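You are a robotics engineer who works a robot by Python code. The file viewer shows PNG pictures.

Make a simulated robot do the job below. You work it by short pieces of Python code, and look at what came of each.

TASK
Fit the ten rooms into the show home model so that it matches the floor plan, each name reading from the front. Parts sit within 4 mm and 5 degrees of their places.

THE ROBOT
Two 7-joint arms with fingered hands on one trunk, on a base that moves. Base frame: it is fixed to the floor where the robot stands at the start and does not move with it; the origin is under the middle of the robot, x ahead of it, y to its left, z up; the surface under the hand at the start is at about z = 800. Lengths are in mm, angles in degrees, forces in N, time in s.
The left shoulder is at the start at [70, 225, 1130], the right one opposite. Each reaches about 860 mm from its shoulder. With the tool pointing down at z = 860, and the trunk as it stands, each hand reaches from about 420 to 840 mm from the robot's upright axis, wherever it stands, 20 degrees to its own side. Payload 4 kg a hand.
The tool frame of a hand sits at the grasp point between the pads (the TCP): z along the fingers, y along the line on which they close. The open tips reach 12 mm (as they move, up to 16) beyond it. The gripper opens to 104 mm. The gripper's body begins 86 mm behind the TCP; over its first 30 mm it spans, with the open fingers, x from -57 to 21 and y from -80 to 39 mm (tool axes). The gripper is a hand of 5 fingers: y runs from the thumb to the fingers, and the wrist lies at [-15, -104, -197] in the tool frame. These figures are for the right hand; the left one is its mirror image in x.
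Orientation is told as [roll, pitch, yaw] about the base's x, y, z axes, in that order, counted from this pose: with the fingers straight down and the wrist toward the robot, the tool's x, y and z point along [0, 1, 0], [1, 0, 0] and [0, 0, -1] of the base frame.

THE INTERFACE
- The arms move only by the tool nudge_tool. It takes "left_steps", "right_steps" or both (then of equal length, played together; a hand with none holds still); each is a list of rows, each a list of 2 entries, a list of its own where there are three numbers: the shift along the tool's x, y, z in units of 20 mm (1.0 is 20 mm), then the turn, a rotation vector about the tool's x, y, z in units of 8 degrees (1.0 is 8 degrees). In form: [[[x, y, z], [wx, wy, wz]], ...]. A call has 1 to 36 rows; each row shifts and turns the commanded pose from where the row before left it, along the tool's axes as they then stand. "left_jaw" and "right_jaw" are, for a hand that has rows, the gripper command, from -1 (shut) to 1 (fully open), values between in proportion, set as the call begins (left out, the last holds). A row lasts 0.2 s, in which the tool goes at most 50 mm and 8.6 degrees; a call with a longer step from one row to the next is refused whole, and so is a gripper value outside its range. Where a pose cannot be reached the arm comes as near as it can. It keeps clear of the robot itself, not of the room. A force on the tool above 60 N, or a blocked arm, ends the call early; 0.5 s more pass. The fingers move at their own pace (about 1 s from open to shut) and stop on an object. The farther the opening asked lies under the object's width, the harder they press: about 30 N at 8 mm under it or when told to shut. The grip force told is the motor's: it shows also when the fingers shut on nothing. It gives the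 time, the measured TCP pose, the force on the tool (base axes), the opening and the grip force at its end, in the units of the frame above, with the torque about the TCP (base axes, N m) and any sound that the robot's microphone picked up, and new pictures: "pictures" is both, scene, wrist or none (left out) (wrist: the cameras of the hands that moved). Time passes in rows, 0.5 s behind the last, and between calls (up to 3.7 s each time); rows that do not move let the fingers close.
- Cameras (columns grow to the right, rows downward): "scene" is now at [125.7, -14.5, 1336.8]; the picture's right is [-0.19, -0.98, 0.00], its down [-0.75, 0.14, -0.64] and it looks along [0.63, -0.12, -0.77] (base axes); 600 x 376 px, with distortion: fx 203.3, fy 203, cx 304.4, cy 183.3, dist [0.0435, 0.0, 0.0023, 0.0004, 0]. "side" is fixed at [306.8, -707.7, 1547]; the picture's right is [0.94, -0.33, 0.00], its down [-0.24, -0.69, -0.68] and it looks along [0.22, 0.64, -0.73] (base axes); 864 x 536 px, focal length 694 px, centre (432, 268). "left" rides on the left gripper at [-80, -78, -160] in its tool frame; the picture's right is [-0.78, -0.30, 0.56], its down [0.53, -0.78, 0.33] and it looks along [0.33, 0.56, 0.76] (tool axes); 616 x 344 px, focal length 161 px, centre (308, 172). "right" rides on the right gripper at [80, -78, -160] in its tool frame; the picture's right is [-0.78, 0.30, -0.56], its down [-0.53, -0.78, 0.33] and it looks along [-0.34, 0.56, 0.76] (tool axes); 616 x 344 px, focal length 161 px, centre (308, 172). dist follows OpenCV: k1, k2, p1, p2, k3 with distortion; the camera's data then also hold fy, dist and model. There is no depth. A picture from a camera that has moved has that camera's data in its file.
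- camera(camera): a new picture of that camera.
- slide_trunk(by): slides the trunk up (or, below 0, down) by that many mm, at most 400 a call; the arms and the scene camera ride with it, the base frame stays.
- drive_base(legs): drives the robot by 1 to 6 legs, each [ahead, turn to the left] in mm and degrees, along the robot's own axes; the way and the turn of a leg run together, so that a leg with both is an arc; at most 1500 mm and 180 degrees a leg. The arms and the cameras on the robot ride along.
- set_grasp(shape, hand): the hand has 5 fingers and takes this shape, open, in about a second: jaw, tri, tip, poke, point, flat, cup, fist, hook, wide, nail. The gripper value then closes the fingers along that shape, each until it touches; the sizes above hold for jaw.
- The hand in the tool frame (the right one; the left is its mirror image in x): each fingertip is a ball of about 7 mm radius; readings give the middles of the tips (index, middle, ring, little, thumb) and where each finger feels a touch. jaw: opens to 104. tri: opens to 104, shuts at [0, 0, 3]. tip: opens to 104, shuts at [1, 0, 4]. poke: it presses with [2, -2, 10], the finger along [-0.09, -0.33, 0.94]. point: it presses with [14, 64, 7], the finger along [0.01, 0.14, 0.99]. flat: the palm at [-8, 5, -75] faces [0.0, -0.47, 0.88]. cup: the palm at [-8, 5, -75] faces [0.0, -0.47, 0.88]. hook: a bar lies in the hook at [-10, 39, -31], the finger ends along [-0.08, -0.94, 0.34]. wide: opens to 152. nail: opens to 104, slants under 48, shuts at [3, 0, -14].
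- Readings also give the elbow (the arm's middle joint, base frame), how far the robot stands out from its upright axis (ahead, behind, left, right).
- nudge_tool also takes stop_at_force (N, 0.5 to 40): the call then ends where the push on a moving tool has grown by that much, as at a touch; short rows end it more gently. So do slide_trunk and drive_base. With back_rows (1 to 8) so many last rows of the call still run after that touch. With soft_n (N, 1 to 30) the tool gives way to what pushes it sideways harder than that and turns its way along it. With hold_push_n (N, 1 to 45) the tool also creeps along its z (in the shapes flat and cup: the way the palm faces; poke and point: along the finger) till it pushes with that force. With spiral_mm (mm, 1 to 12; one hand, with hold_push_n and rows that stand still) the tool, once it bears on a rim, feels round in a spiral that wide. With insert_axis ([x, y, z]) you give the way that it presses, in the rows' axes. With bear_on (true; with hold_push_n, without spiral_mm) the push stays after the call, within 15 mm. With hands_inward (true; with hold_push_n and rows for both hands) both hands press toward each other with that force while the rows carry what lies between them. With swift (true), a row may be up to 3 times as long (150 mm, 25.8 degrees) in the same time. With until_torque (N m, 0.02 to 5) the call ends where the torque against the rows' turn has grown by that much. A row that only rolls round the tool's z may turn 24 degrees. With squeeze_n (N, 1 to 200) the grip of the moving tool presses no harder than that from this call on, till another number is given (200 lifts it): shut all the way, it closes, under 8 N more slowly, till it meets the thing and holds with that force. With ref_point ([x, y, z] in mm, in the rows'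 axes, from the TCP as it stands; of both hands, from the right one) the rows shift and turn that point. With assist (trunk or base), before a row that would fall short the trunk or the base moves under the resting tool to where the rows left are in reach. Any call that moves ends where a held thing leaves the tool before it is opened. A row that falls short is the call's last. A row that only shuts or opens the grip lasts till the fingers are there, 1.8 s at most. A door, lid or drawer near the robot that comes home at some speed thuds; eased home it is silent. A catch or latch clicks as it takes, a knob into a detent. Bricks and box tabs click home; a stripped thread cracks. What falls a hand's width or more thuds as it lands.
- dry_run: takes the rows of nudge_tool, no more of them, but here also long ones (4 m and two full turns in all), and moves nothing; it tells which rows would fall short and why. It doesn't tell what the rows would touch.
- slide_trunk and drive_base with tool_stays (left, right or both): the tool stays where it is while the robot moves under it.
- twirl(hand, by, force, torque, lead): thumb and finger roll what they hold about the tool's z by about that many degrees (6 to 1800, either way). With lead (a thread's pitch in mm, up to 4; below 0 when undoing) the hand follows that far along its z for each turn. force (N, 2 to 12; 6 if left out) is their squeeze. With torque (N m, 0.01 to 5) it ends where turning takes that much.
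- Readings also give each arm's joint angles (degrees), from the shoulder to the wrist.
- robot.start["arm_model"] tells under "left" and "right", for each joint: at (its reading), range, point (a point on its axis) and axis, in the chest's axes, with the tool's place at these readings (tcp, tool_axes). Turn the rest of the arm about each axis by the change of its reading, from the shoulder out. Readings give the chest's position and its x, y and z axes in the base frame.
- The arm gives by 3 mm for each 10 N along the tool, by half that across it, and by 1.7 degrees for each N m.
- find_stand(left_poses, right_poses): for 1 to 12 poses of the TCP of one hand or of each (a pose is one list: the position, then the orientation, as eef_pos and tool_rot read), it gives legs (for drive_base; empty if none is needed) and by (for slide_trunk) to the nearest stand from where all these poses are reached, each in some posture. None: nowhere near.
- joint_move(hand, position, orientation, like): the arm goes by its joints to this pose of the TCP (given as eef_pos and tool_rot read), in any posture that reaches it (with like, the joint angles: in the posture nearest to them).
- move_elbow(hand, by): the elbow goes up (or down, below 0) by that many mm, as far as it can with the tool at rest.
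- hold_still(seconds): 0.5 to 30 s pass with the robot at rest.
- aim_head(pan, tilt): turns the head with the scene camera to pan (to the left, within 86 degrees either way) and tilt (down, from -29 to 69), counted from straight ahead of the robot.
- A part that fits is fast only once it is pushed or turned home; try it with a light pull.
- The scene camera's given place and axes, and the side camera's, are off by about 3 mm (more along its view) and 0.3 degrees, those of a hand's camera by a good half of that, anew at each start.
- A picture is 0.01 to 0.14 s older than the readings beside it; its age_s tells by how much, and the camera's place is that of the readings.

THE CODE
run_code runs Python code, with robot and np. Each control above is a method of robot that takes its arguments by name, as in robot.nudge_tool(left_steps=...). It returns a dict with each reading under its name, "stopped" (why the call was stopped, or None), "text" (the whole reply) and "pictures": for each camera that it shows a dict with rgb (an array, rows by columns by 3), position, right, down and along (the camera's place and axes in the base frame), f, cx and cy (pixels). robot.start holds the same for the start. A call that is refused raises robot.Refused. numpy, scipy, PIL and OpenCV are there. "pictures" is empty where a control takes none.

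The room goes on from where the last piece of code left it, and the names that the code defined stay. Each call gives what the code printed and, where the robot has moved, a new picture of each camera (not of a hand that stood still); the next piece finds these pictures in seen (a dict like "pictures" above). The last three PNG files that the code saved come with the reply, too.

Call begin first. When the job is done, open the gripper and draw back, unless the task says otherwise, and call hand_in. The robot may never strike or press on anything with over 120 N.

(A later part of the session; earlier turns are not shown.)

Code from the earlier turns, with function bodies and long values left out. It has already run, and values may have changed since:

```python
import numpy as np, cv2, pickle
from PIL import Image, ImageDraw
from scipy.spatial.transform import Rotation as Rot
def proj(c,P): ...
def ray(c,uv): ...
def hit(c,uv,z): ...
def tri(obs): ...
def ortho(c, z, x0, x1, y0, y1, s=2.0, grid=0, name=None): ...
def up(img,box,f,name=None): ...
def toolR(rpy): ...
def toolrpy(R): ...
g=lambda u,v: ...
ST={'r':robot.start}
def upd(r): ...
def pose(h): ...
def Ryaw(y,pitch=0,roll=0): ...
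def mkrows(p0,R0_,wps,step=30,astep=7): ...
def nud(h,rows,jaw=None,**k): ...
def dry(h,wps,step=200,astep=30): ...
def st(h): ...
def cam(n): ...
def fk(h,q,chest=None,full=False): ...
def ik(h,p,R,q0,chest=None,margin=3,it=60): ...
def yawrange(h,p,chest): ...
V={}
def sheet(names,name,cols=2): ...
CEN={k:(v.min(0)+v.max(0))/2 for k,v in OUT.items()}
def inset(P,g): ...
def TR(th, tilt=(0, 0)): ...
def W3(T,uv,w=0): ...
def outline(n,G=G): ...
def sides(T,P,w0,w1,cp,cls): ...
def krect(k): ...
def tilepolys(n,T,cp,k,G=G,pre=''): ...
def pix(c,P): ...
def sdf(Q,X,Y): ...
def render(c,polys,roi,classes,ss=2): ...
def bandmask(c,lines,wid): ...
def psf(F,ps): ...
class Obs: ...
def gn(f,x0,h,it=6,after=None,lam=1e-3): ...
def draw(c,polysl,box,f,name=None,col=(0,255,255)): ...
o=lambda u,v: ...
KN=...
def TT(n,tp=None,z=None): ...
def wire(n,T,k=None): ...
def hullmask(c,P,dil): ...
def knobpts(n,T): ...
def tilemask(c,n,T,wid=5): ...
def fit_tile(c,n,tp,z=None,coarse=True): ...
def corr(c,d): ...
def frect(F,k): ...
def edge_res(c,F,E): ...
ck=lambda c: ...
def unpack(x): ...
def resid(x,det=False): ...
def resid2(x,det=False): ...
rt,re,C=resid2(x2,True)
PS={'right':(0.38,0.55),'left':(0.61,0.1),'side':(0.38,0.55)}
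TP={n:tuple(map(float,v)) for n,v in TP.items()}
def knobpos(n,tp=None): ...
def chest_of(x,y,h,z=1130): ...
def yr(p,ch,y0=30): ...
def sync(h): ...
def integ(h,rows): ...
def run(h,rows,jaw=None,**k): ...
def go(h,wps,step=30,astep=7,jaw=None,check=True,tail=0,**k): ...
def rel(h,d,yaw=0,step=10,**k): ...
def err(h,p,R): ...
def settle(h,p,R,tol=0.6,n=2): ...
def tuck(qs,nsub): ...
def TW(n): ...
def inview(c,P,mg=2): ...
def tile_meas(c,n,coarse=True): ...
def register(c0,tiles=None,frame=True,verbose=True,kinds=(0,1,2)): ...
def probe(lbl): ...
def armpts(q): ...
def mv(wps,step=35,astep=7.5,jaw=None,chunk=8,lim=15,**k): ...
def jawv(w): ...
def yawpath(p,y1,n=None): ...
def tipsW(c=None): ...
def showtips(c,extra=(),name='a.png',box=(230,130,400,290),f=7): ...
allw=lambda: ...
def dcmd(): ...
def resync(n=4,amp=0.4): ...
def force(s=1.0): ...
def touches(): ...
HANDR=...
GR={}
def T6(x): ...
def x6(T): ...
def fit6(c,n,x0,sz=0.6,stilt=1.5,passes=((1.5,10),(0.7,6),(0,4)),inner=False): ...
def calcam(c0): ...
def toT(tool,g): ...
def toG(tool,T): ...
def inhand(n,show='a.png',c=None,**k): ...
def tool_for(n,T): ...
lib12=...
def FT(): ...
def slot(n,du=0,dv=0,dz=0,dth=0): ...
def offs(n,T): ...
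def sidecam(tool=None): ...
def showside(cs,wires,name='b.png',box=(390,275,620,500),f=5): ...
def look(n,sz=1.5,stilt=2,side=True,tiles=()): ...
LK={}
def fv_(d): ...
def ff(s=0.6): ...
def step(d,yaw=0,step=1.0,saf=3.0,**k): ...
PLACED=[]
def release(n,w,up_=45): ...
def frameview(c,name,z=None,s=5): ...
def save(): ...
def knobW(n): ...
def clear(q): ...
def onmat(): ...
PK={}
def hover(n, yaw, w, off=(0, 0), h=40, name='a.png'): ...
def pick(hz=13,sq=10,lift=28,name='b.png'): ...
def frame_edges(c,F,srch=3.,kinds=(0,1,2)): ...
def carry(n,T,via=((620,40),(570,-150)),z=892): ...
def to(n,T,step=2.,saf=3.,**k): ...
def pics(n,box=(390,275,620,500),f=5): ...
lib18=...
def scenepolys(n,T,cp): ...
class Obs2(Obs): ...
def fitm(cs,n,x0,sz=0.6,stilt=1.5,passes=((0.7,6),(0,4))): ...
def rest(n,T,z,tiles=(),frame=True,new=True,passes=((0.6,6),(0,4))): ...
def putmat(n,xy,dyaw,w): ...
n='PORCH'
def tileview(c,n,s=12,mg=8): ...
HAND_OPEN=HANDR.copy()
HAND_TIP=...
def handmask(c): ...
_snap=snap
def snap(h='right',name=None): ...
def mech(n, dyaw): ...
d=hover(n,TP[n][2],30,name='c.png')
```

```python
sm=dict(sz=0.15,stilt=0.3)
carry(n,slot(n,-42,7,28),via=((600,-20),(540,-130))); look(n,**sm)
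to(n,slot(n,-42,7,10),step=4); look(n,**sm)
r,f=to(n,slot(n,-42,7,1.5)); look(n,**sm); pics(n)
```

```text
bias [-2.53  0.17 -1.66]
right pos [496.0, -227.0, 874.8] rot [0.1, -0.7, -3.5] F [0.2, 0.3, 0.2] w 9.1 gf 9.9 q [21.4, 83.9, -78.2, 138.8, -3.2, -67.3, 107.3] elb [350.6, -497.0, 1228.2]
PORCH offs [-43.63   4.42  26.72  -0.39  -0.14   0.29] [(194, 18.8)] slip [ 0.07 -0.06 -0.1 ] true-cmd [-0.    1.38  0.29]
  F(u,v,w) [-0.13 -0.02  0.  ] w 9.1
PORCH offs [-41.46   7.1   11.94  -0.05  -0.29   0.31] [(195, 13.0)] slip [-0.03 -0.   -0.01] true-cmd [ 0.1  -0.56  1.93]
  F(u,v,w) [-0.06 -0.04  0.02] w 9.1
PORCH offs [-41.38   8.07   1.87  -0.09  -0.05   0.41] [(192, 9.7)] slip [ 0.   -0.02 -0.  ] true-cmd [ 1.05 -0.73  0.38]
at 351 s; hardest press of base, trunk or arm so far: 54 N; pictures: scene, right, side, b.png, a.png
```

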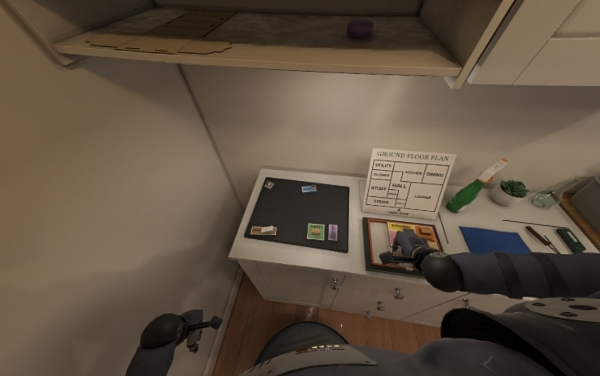

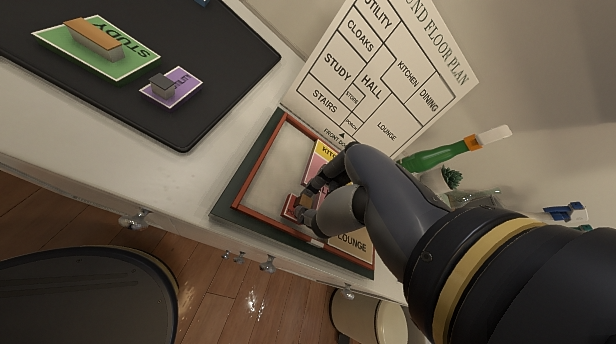

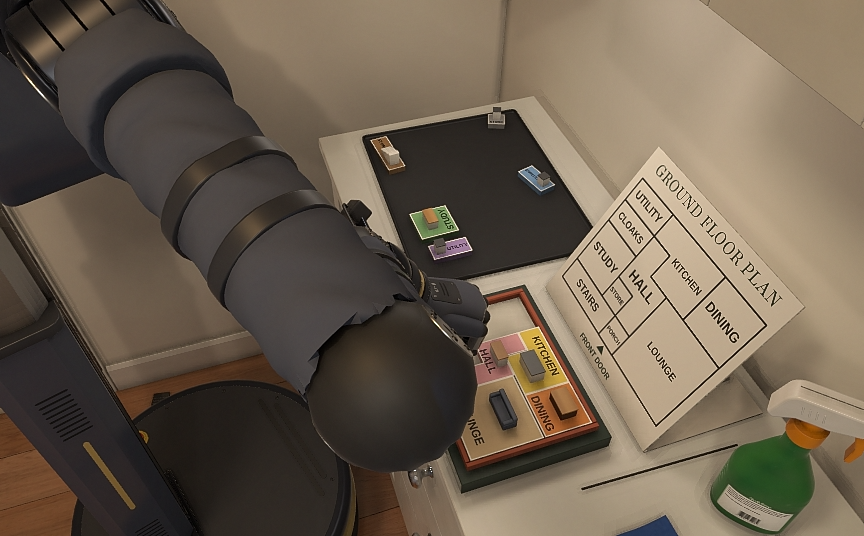

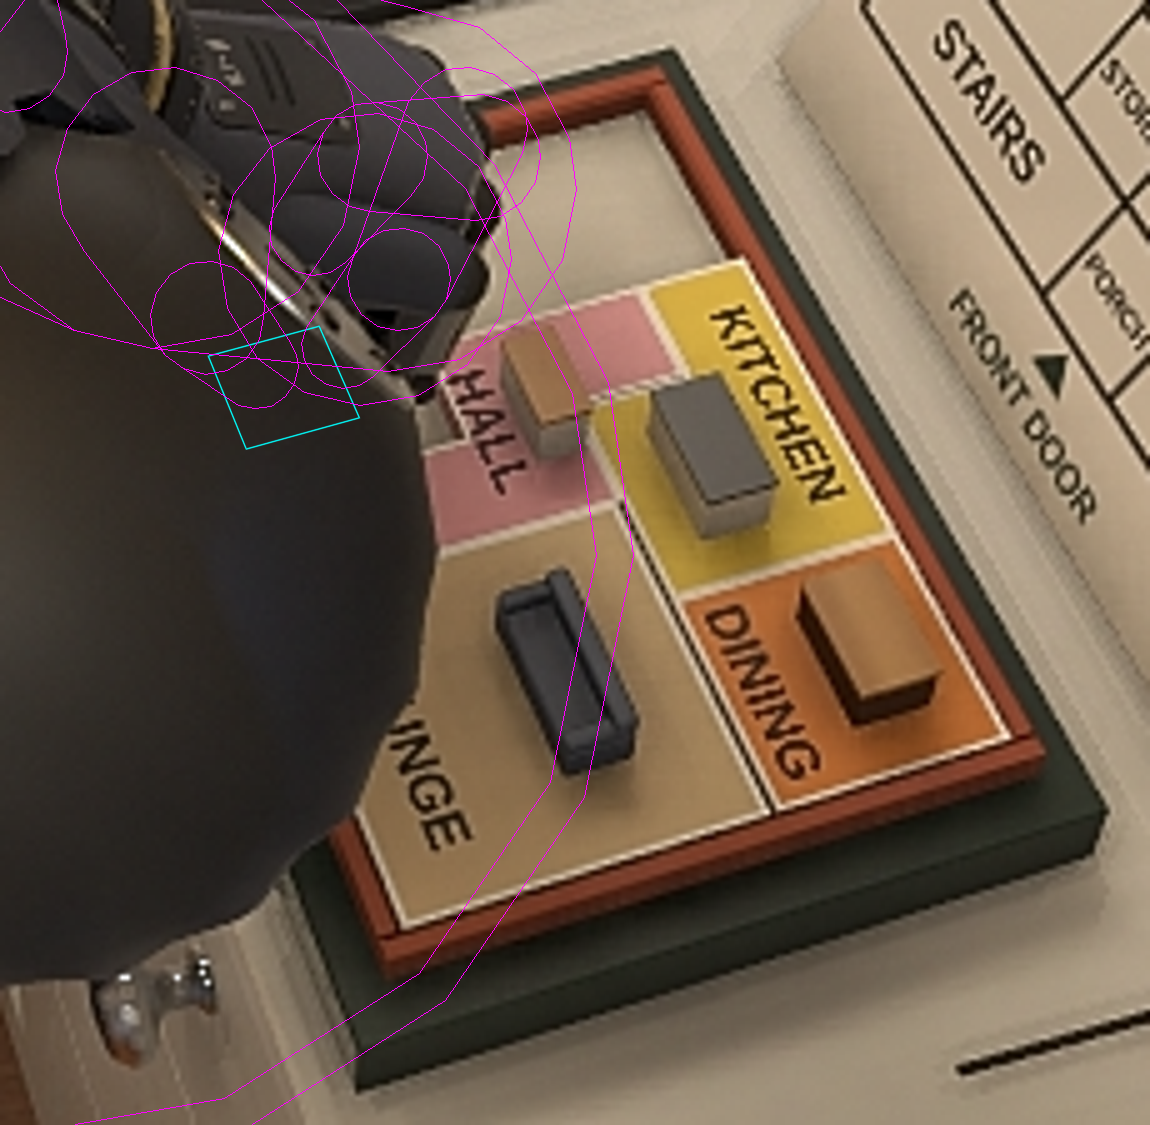

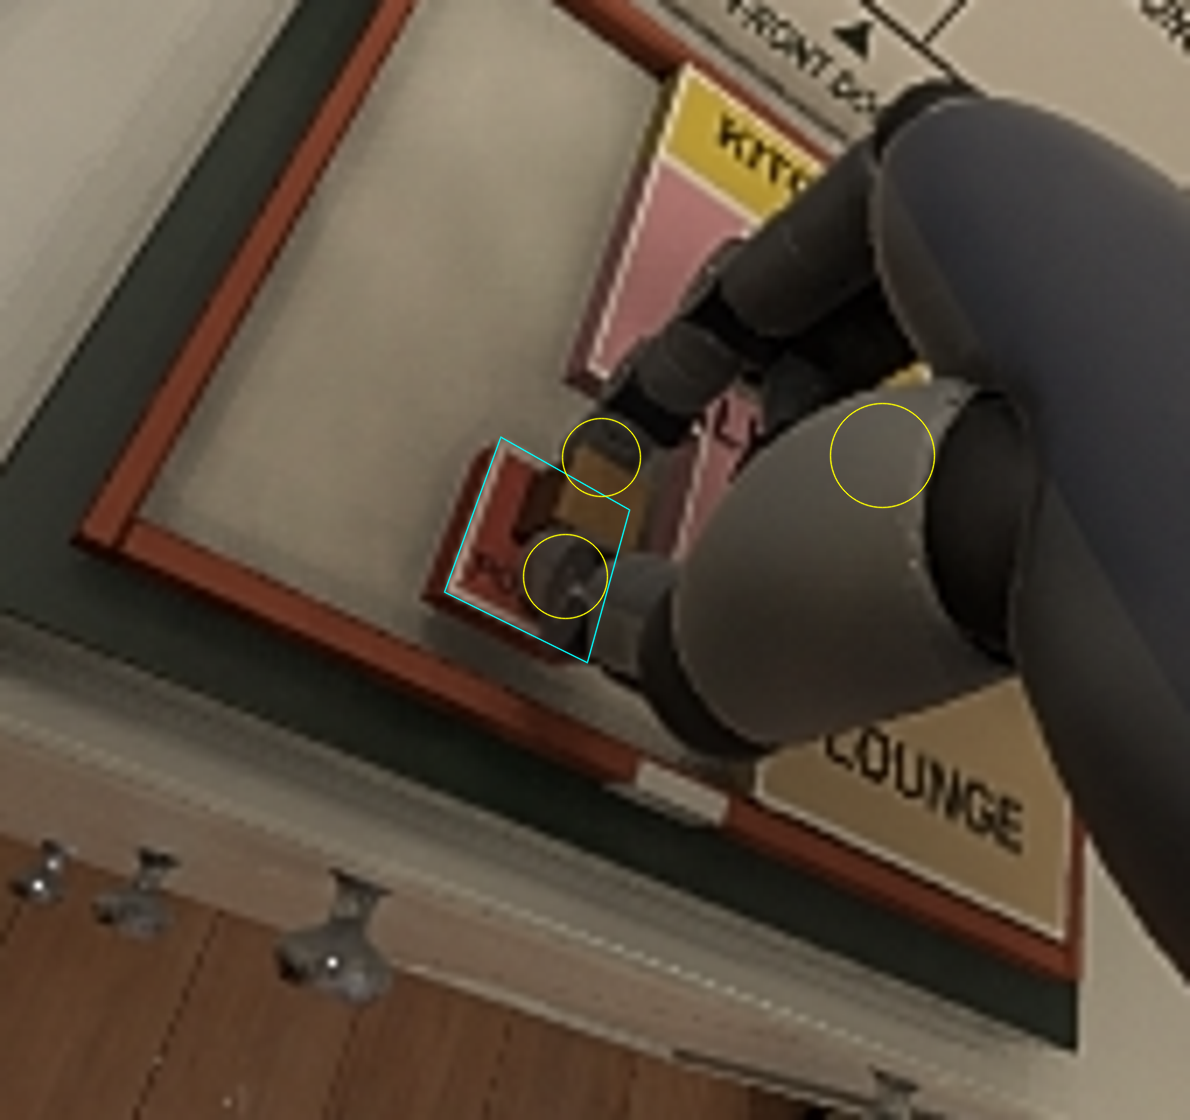

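```python
sm=dict(sz=0.4,stilt=0.8)
print(dry('right',[tool_for(n,slot(n,-36,-1.5,1.2)),tool_for(n,slot(n,2,-1.5,1.2))],step=10)['text'][:100])
to(n,slot(n,-36,-1.5,1.2),step=2,saf=4); look(n,**sm)
r,f=step((13,0,0),step=2,saf=4); x=look(n,**sm)
if not r['stopped']:
    o_=offs(n,T6(x)); r,f=step((-o_[0]-2,0,0),step=3,saf=4); x=look(n,**sm)
    o_=offs(n,T6(x)); r,f=step((-o_[0]+2.2,0,-0.7),step=1,saf=4); x=look(n,**sm)
pics(n); st('right')
```

```text
every row is in reach
right fingertips at the last pose, as now bent (base frame): [[501.0, -271.0, 
  F(u,v,w) [-0.06  0.58 -0.01] w 9.1
PORCH offs [-37.27  -0.78   1.57   0.24  -0.06   0.37] [(188, 10.9)] slip [0.01 0.15 0.02] true-cmd [0.6  1.12 0.38]
  step (13, 0, 0) F(u,v,w) [-0.35 -0.11  0.13] w 9.1
PORCH offs [-24.28   0.19   1.67  -0.1   -0.47   0.61] [(187, 9.7)] slip [ 0.03 -0.12  0.09] true-cmd [1.71 1.11 0.57]
  step (np.float64(22.276992517478092), 0, 0) F(u,v,w) [-0.02  1.09 -0.14] w 8.9
PORCH offs [-1.04 -0.11  2.55  1.66  0.32  0.7 ] [(192, 13.8)] slip [ 0.46 -0.12 -0.07] true-cmd [ 1.48 -0.33  1.39]
  step (np.float64(3.2414377042635327), 0, -0.7) F(u,v,w) [-1.25  0.5   0.62] w 8.5
PORCH offs [ 1.28 -0.87  1.2   0.02 -0.16  1.37] [(205, 13.2)] slip [ 1.24 -0.27 -0.56] true-cmd [ 0.97 -0.68  0.16]
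right pos [490.5, -271.9, 849.7] rot [0.2, -1.2, -3.0] F [0.3, 1.1, 0.9] w 8.5 gf 10.2 q [16.3, 88.8, -80.5, 133.1, -12.6, -57.3, 115.2] elb [344.6, -505.7, 1256.0]
at 360 s; hardest press of base, trunk or arm so far: 54 N; pictures: scene, right, side, b.png, a.png
```

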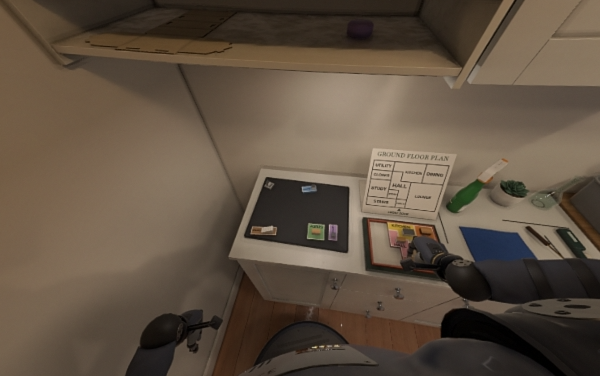

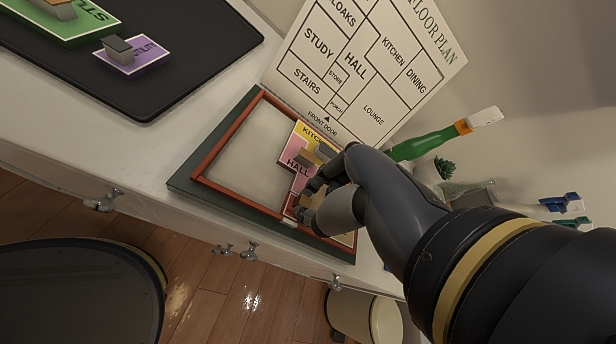

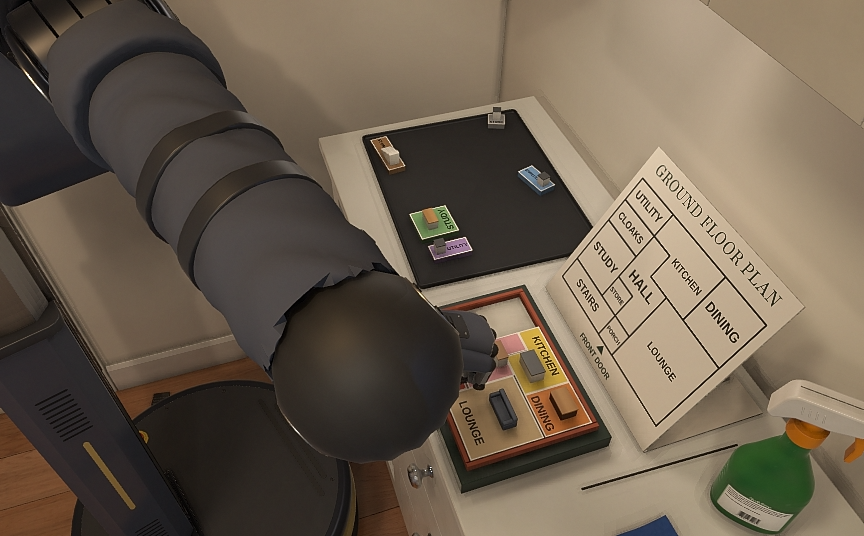

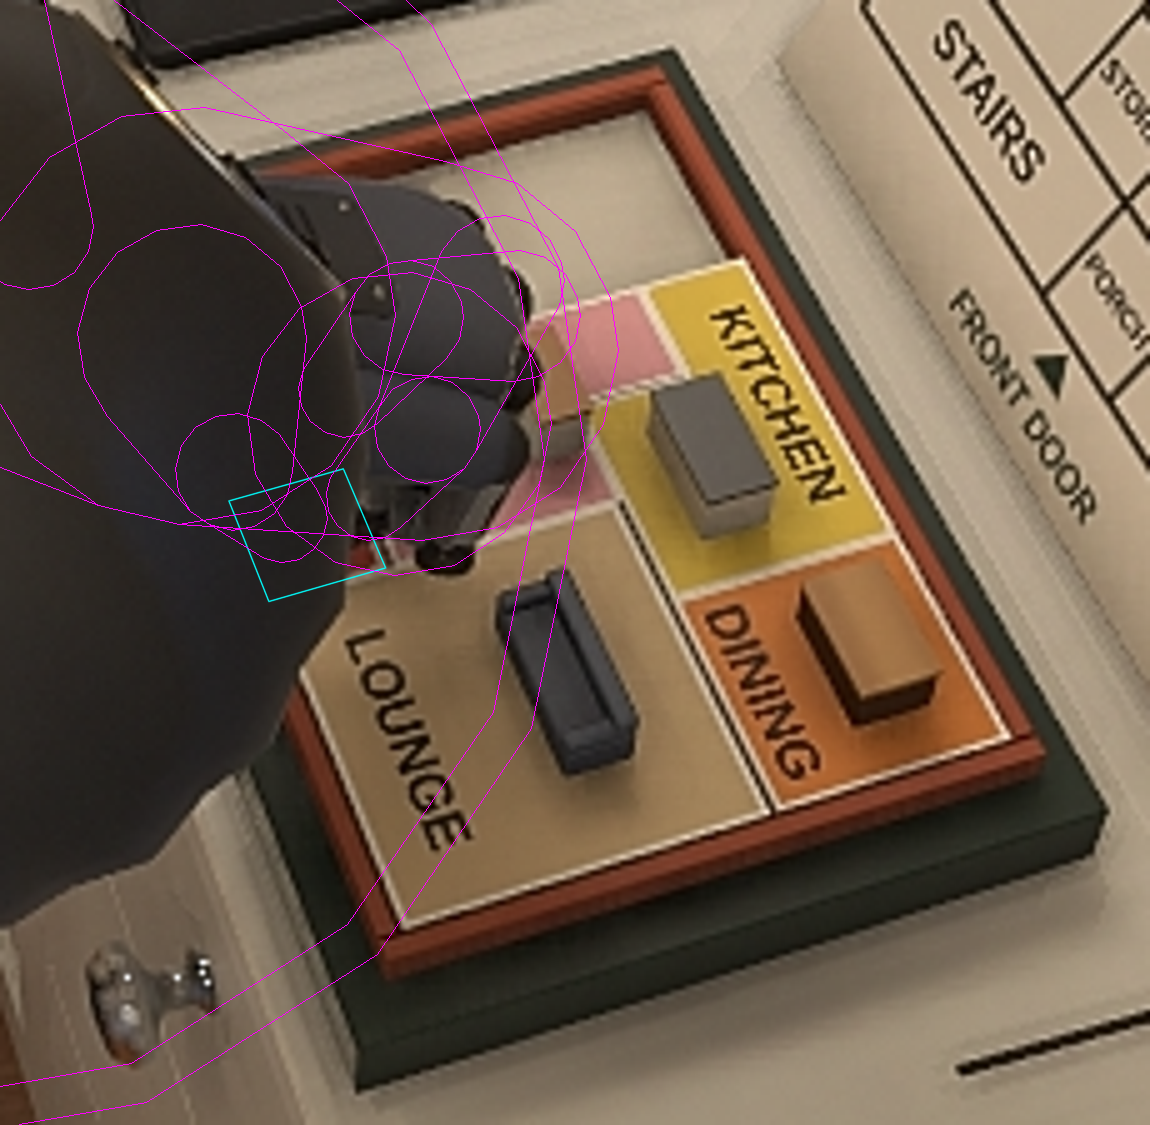

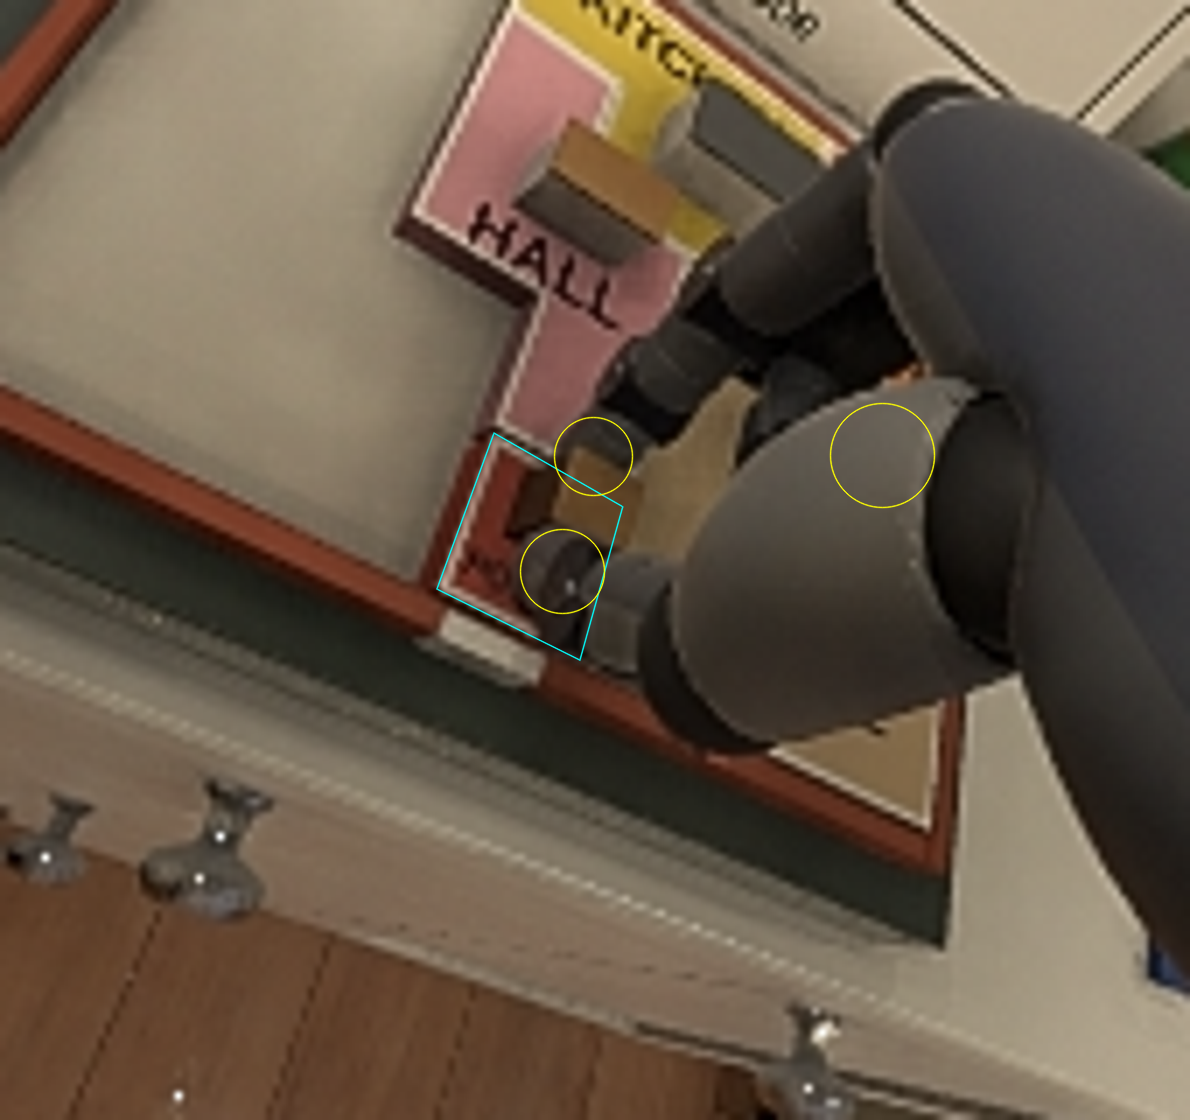

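```python
step((0,0,-0.7),step=0.8,saf=3)
T=release(n,24); PLACED.append(n)
r=mv([((550,-330,900),Ryaw(0))])
x=rest(n,slot(n,1.3,-.5),FT()[0][2]); frameview(LK['c'],'b.png'); save()
r=mv([((570,-150,900),Ryaw(5)),((600,100,895),Ryaw(10))])
upd(robot.set_grasp(shape='tri',hand='right'))
r=mv([((590,130,870),Ryaw(20))],jaw=jawv(35)); c=register(snap('right','R13'),onmat(),False)
n='STAIRS'
def stairpolys(x,cp):
    T=TW('STAIRS'); L=tilepolys('STAIRS',T,cp,None); u0,u1,v0,w,h0,h1=x; S_=[]
    for i in range(6):
        k=[u0+(i+.5)*(u1-u0)/6,v0,(u1-u0)/6,w,h0+(h1-h0)*i/5]; K=krect(k)
        S_.append((-abs((W3(T,k[:2])[0]-cp)@T[1][:,0]),sides(T,K,0,k[4],cp,'k')+[('kt',W3(T,K,k[4]))]))
    for _,l in sorted(S_,key=lambda a:a[0]): L+=l
    return L
xs=np.array([-7,34,0,18,8,20.]); cl=[c,V['R11'],C['S1'],C['R8']]
for smo in (1.0,0):
    obs=[Obs(cc,hullmask(cc,np.concatenate([p for k,p in stairpolys(xs,cc['position']) if k[0]=='k']),3)&handmask(cc),stairpolys(xs,cc['position']),smo) for cc in cl]
    xs=gn(lambda x:np.concatenate([ob.res(stairpolys(x,ob.c['position']),PS['right']) for ob in obs]),xs,[.3]*6,it=6,after=lambda:[ob.rew() for ob in obs])
print(xs)
q=pix(c,TW(n)[0]); draw(c,[p for k,p in stairpolys(xs,c['position']) if k in('kt','b')],(q[0]-60,q[1]-55,q[0]+60,q[1]+55),9,'a.png');
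```

```text
step (0, 0, -0.7) F(u,v,w) [-1.16  0.37  0.21] w 8.5
released 23.9 [] [-0.15 -0.15  0.16]
PORCH rests at [ 484.24 -269.01  834.58   -0.87    1.01    0.6 ] offs [ 0.96 -0.38  0.11 -0.02 -0.61  1.01] [(443, 10.6), (202, 22.3)]
reg [-0.16 -1.73 -0.46 -0.06 -0.02 -0.01] {'STUDY': 0.08, 'UTILITY': 0.08, 'STORE': 0.1, 'STAIRS': 0.07} edges 0 
   true tcp [591.83 128.64 872.87] [ 0.3   0.16 20.09] minus read [0.41 1.39 0.77]
[-7.5  34.6   0.01 17.16  5.85 21.36]
at 372 s; hardest press of base, trunk or arm so far: 54 N; pictures: scene, right, side, b.png, a.png
```

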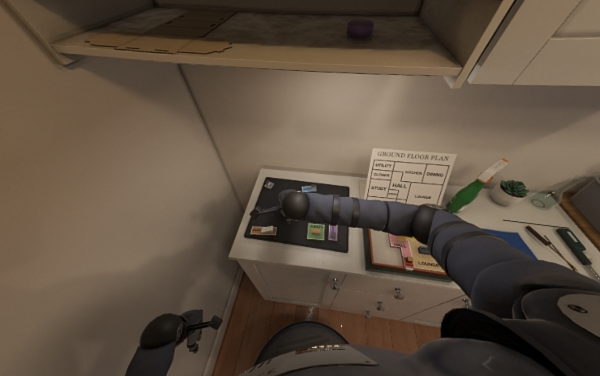

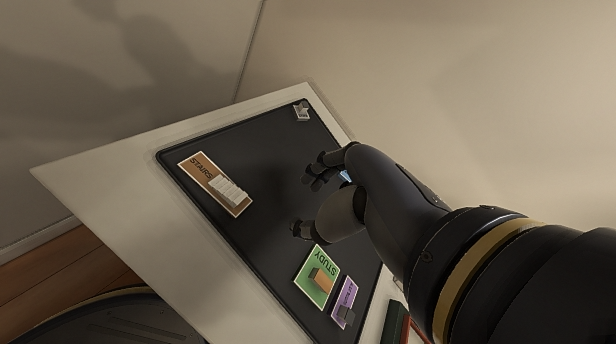

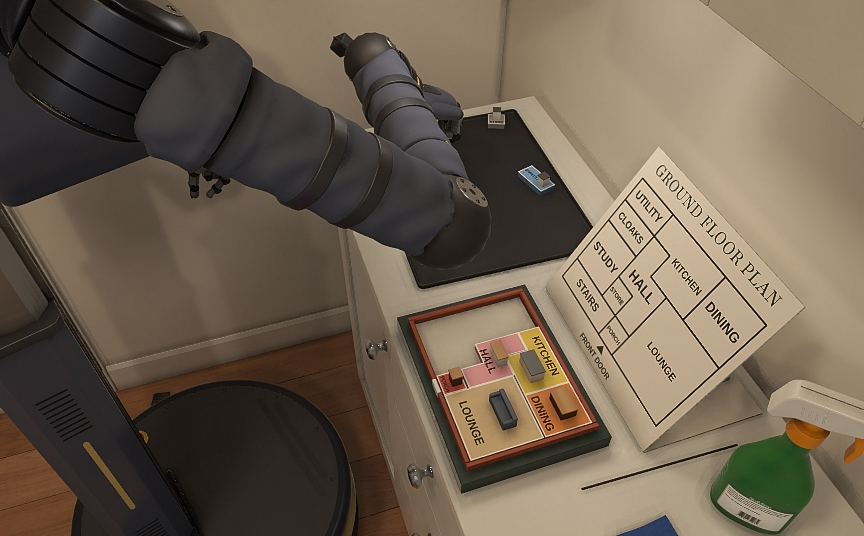

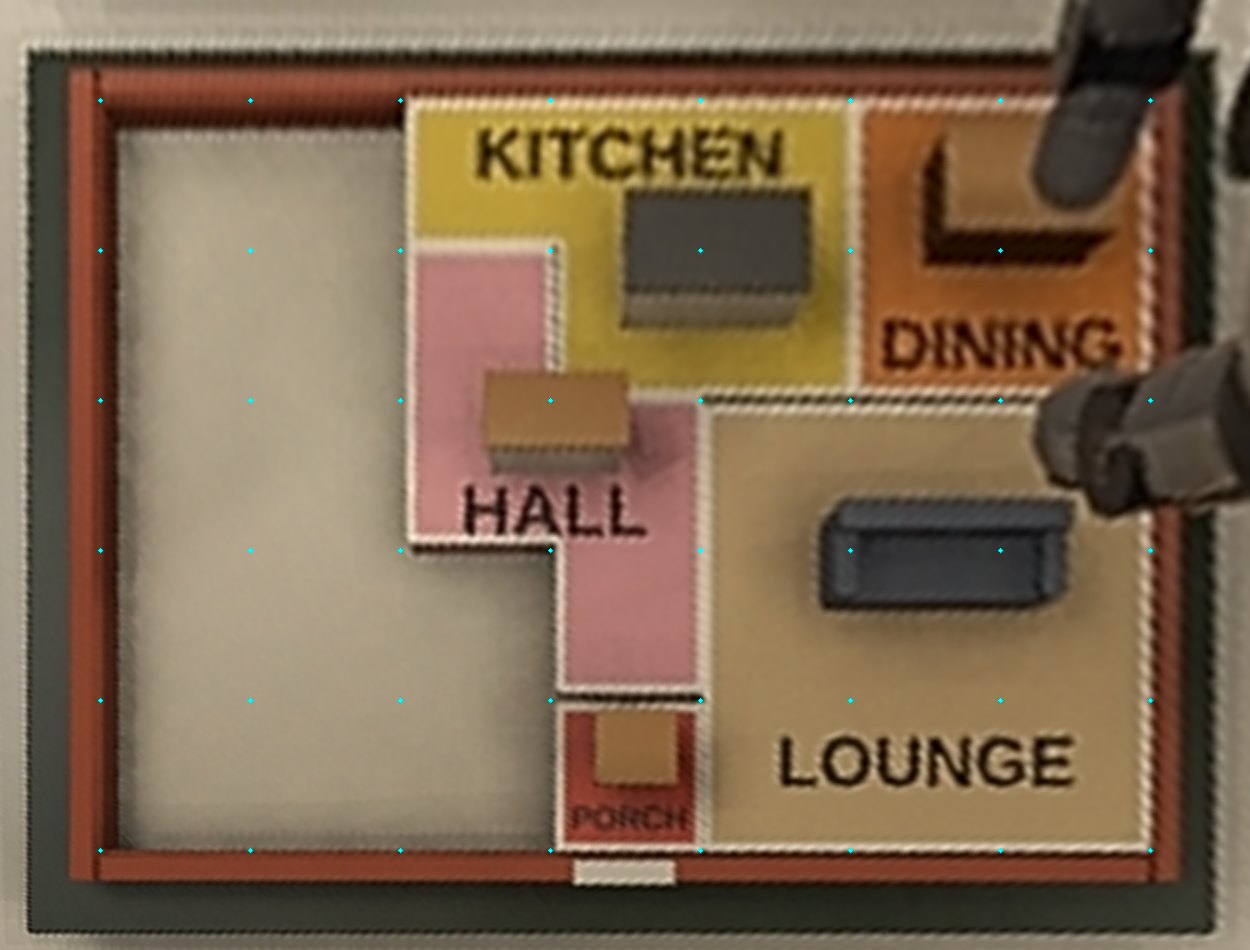

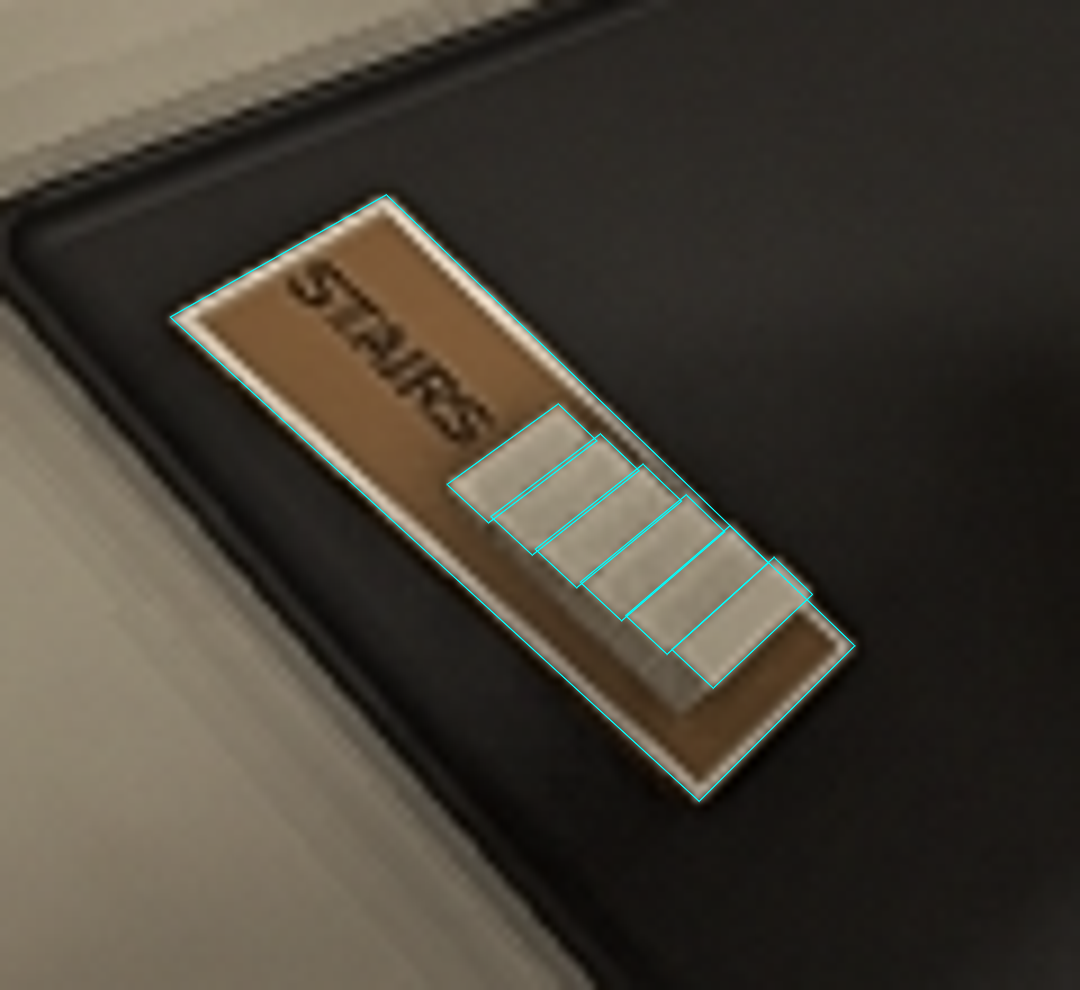

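```python
KN['STAIRS']=[13.5,0,42,17.2,21]
lib20=r'''
def slotT(n,du=0,dv=0,dz=0,tu=0,tv=0,dth=0):
    p,R=slot(n,du,dv,dz,dth); return (p,R@Rot.from_rotvec([tu,tv,0],degrees=True).as_matrix())
def corners(n,x=None):
    T=T6(LK['x'] if x is None else x); Tf=FT(); P=(W3(T,outline(n),-10)-Tf[0])@Tf[1]; P[:,:2]-=outline(n)+(CEN[n]-[3.5,2.5])*30
    print('   bottom corners FL,FR,BR,BL (du,dv,above top plane):',P.round(1).tolist())
'''
open('lib20.py','w').write(lib20); exec(lib20)
d=hover(n,TP[n][2],34,off=(-7.5,2),h=44,name='c.png')
if np.abs(d).max()<1.5: pick(hz=13,sq=10)
```

```text
bias [ 0.76 -0.9   2.02]
reg [ 0.49  0.21  0.07 -0.04  0.08  0.03] {'STORE': 0.03} edges 0 
   true tcp [550.53 189.88 856.9 ] [-0.07 -0.13  4.03] minus read [ 0.04 -0.77  0.26]
STAIRS moved by [-0.58 -0.31 -0.07] rms 6.5 530
right pos [550.7, 191.3, 856.4] rot [0.0, -0.1, 4.0] F [-0.2, -0.7, -0.1] w 35.5 gf 0.1 q [42.7, 6.1, -77.2, 91.0, 5.8, -94.3, 87.2] elb [457.0, -142.7, 1040.2]
right pos [552.4, 191.2, 827.4] rot [0.1, -0.1, 4.0] F [-0.8, 0.2, 0.2] w 35.5 gf 0.0 q [40.9, 5.6, -78.1, 86.7, 3.9, -89.9, 88.0] elb [445.6, -144.0, 1033.8]
[ 0.21 -0.07 -0.11] []
grip 13.2 10.0 [[8.7, 11.8, 3.9], [-9.0, 12.4, 2.4], [-24.6, -7.0, -63.5], [-35.8, -6.9, -67.5], [0.1, -16.0, 3.5]] ['right_touch: [[9.0, 7.5, 3.7], [-8.8, 7.6, 3.1], -, -, [0.3, -9.2, 3.1]]']
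inhand STAIRS change [ 0.24  0.04  0.   -0.71 -0.01  0.03] now [547.95 211.55 814.41   3.4   -0.01   0.03] rms 6.5 in tool [21.06 -2.19 13.03]
weight [-0.13  0.13 -0.11] ['right_touch: [[8.3, 6.9, 3.8], [-8.9, 7.7, 3.1], -, -, [0.5, -9.8, 2.4]]']
inhand STAIRS change [-0.21 -0.06 -0.05 -0.13 -0.72  0.61] now [549.24 211.3  843.02   3.3   -0.7    0.58] rms 8.4 in tool [21.01 -2.4  13.08]
at 383 s; hardest press of base, trunk or arm so far: 54 N; pictures: scene, right, side, c.png, b.png
```

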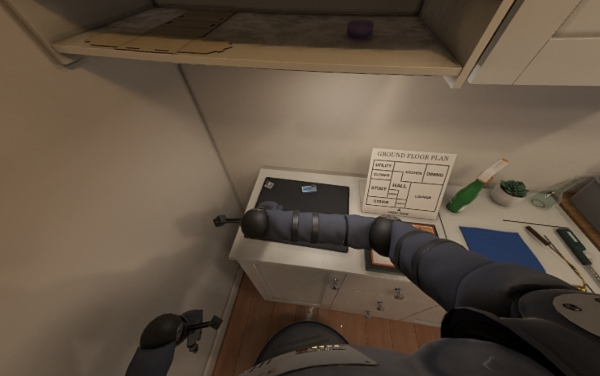

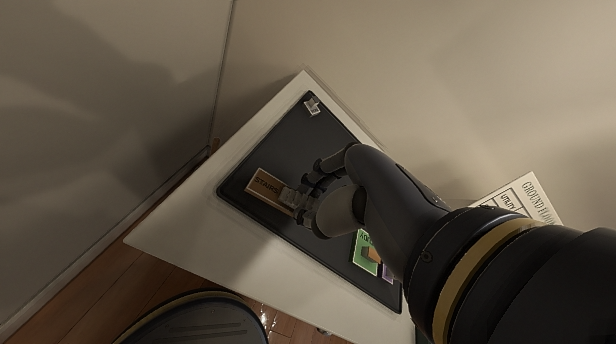

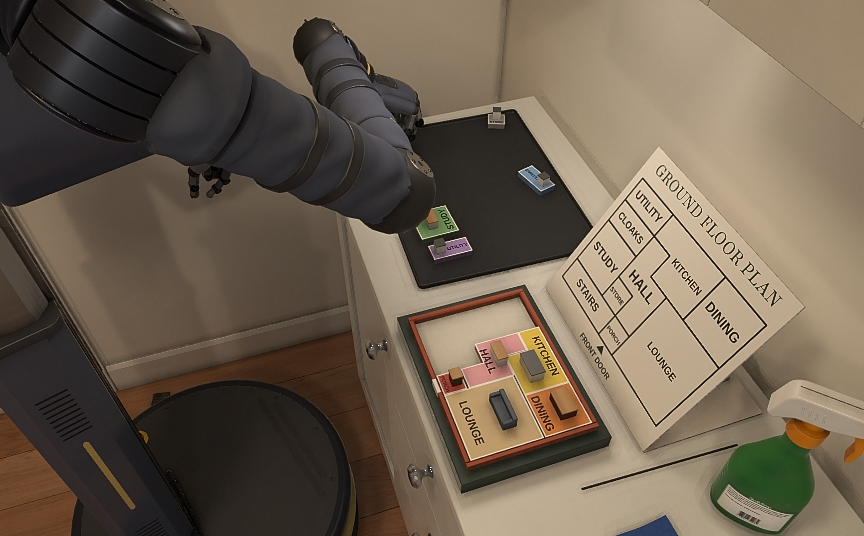

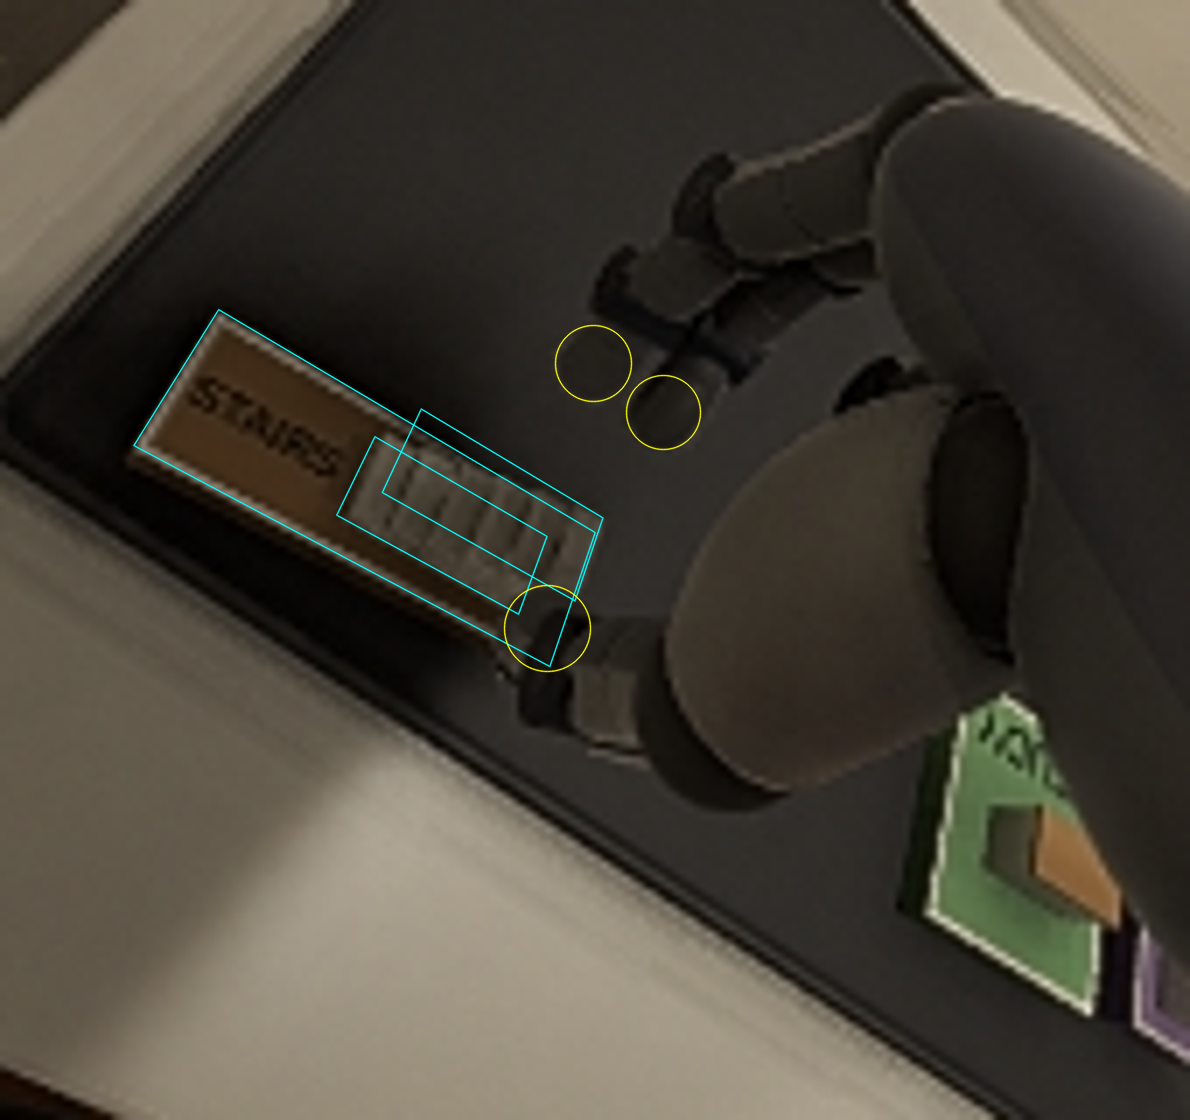

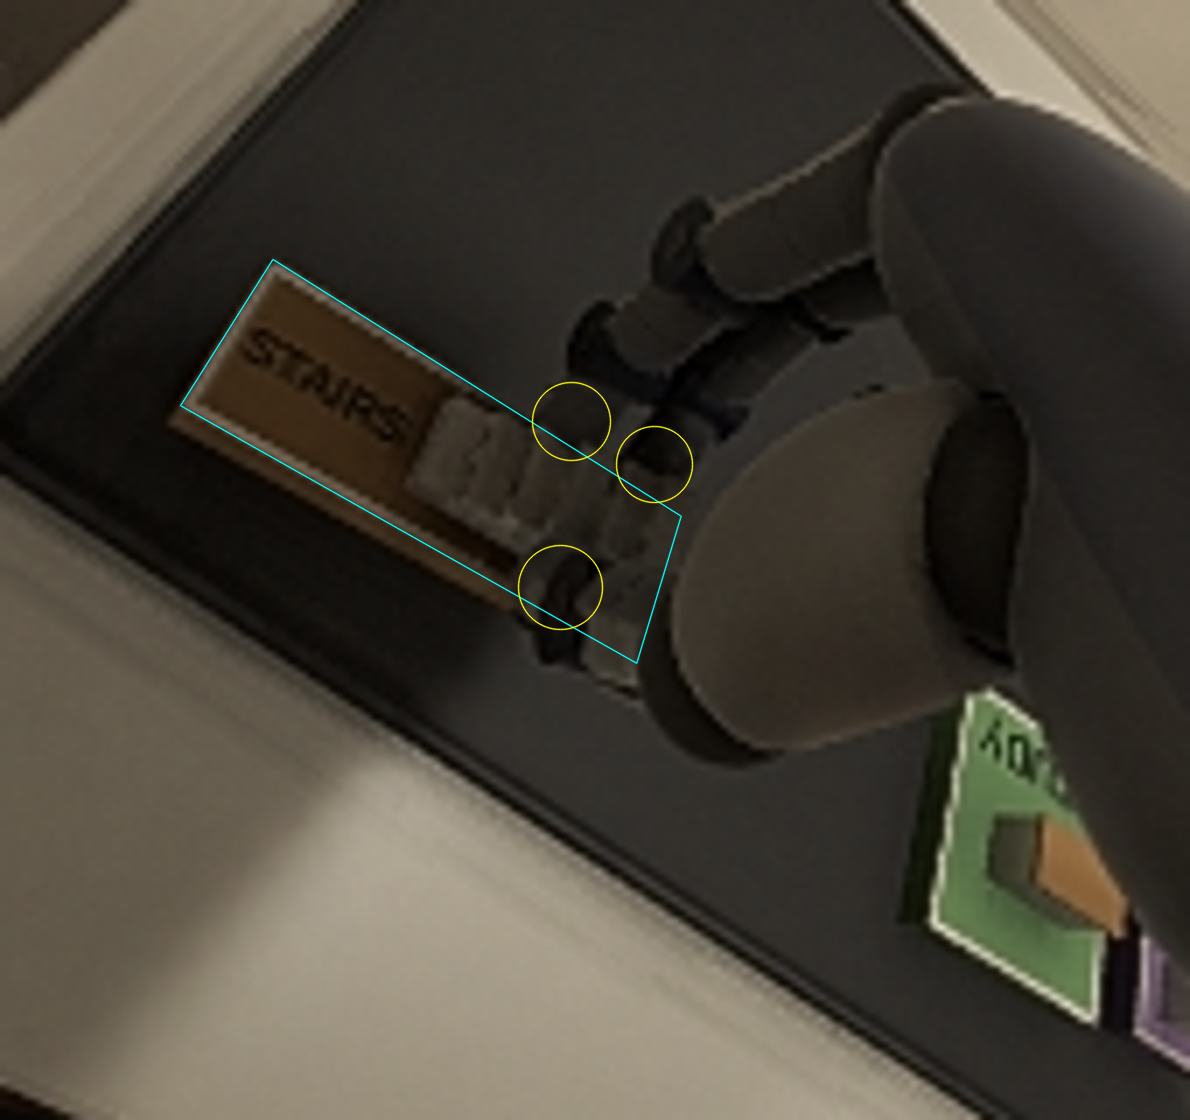

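```python
sm=dict(sz=0.5,stilt=1.0)
carry(n,slotT(n,-3,6,30,0,5),via=((580,40),(540,-130))); look(n,**sm); corners(n)
to(n,slotT(n,-3,6,17,0,5),step=4); look(n,**sm); corners(n)
r,f=to(n,slotT(n,-3,6,9.4,0,5)); look(n,**sm); corners(n); pics(n)
```

```text
bias [ 0.43 -0.16 -0.66]
right pos [494.2, -228.0, 875.6] rot [5.7, -0.8, 0.2] F [-0.5, -0.1, -0.7] w 12.1 gf 10.1 q [12.7, 88.7, -72.1, 137.4, -8.7, -54.9, 112.2] elb [343.4, -506.8, 1255.4]
STAIRS offs [-4.59  6.94 28.99  0.66 -1.71  8.95] [(495, 17.7)] slip [1.02 0.93 0.56] true-cmd [-0.25  0.66  0.06]
   bottom corners FL,FR,BR,BL (du,dv,above top plane): [[-5.4, 6.2, 26.5], [-6.5, 7.1, 12.5], [-6.9, 7.0, 11.7], [-5.8, 6.2, 25.7]]
  F(u,v,w) [ 0.19  0.17 -0.28] w 12.2
STAIRS offs [-2.33  6.62 17.84 -0.35  0.22  2.17] [(479, 12.6)] slip [-0.79 -0.44 -0.39] true-cmd [1.1  0.04 0.34]
   bottom corners FL,FR,BR,BL (du,dv,above top plane): [[-2.8, 6.9, 9.5], [-2.8, 6.4, 6.1], [-2.6, 6.4, 6.2], [-2.6, 6.9, 9.6]]
  F(u,v,w) [ 0.21  0.05 -0.21] w 12.2
STAIRS offs [-3.75  7.07 10.27 -0.58 -0.32  4.3 ] [(507, 13.0)] slip [ 0.   -0.17 -0.38] true-cmd [1.2  0.77 0.53]
   bottom corners FL,FR,BR,BL (du,dv,above top plane): [[-4.5, 7.5, 3.8], [-4.8, 6.6, -3.0], [-4.5, 6.6, -3.1], [-4.2, 7.5, 3.6]]
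at 392 s; hardest press of base, trunk or arm so far: 54 N; pictures: scene, right, side, b.png, a.png
```

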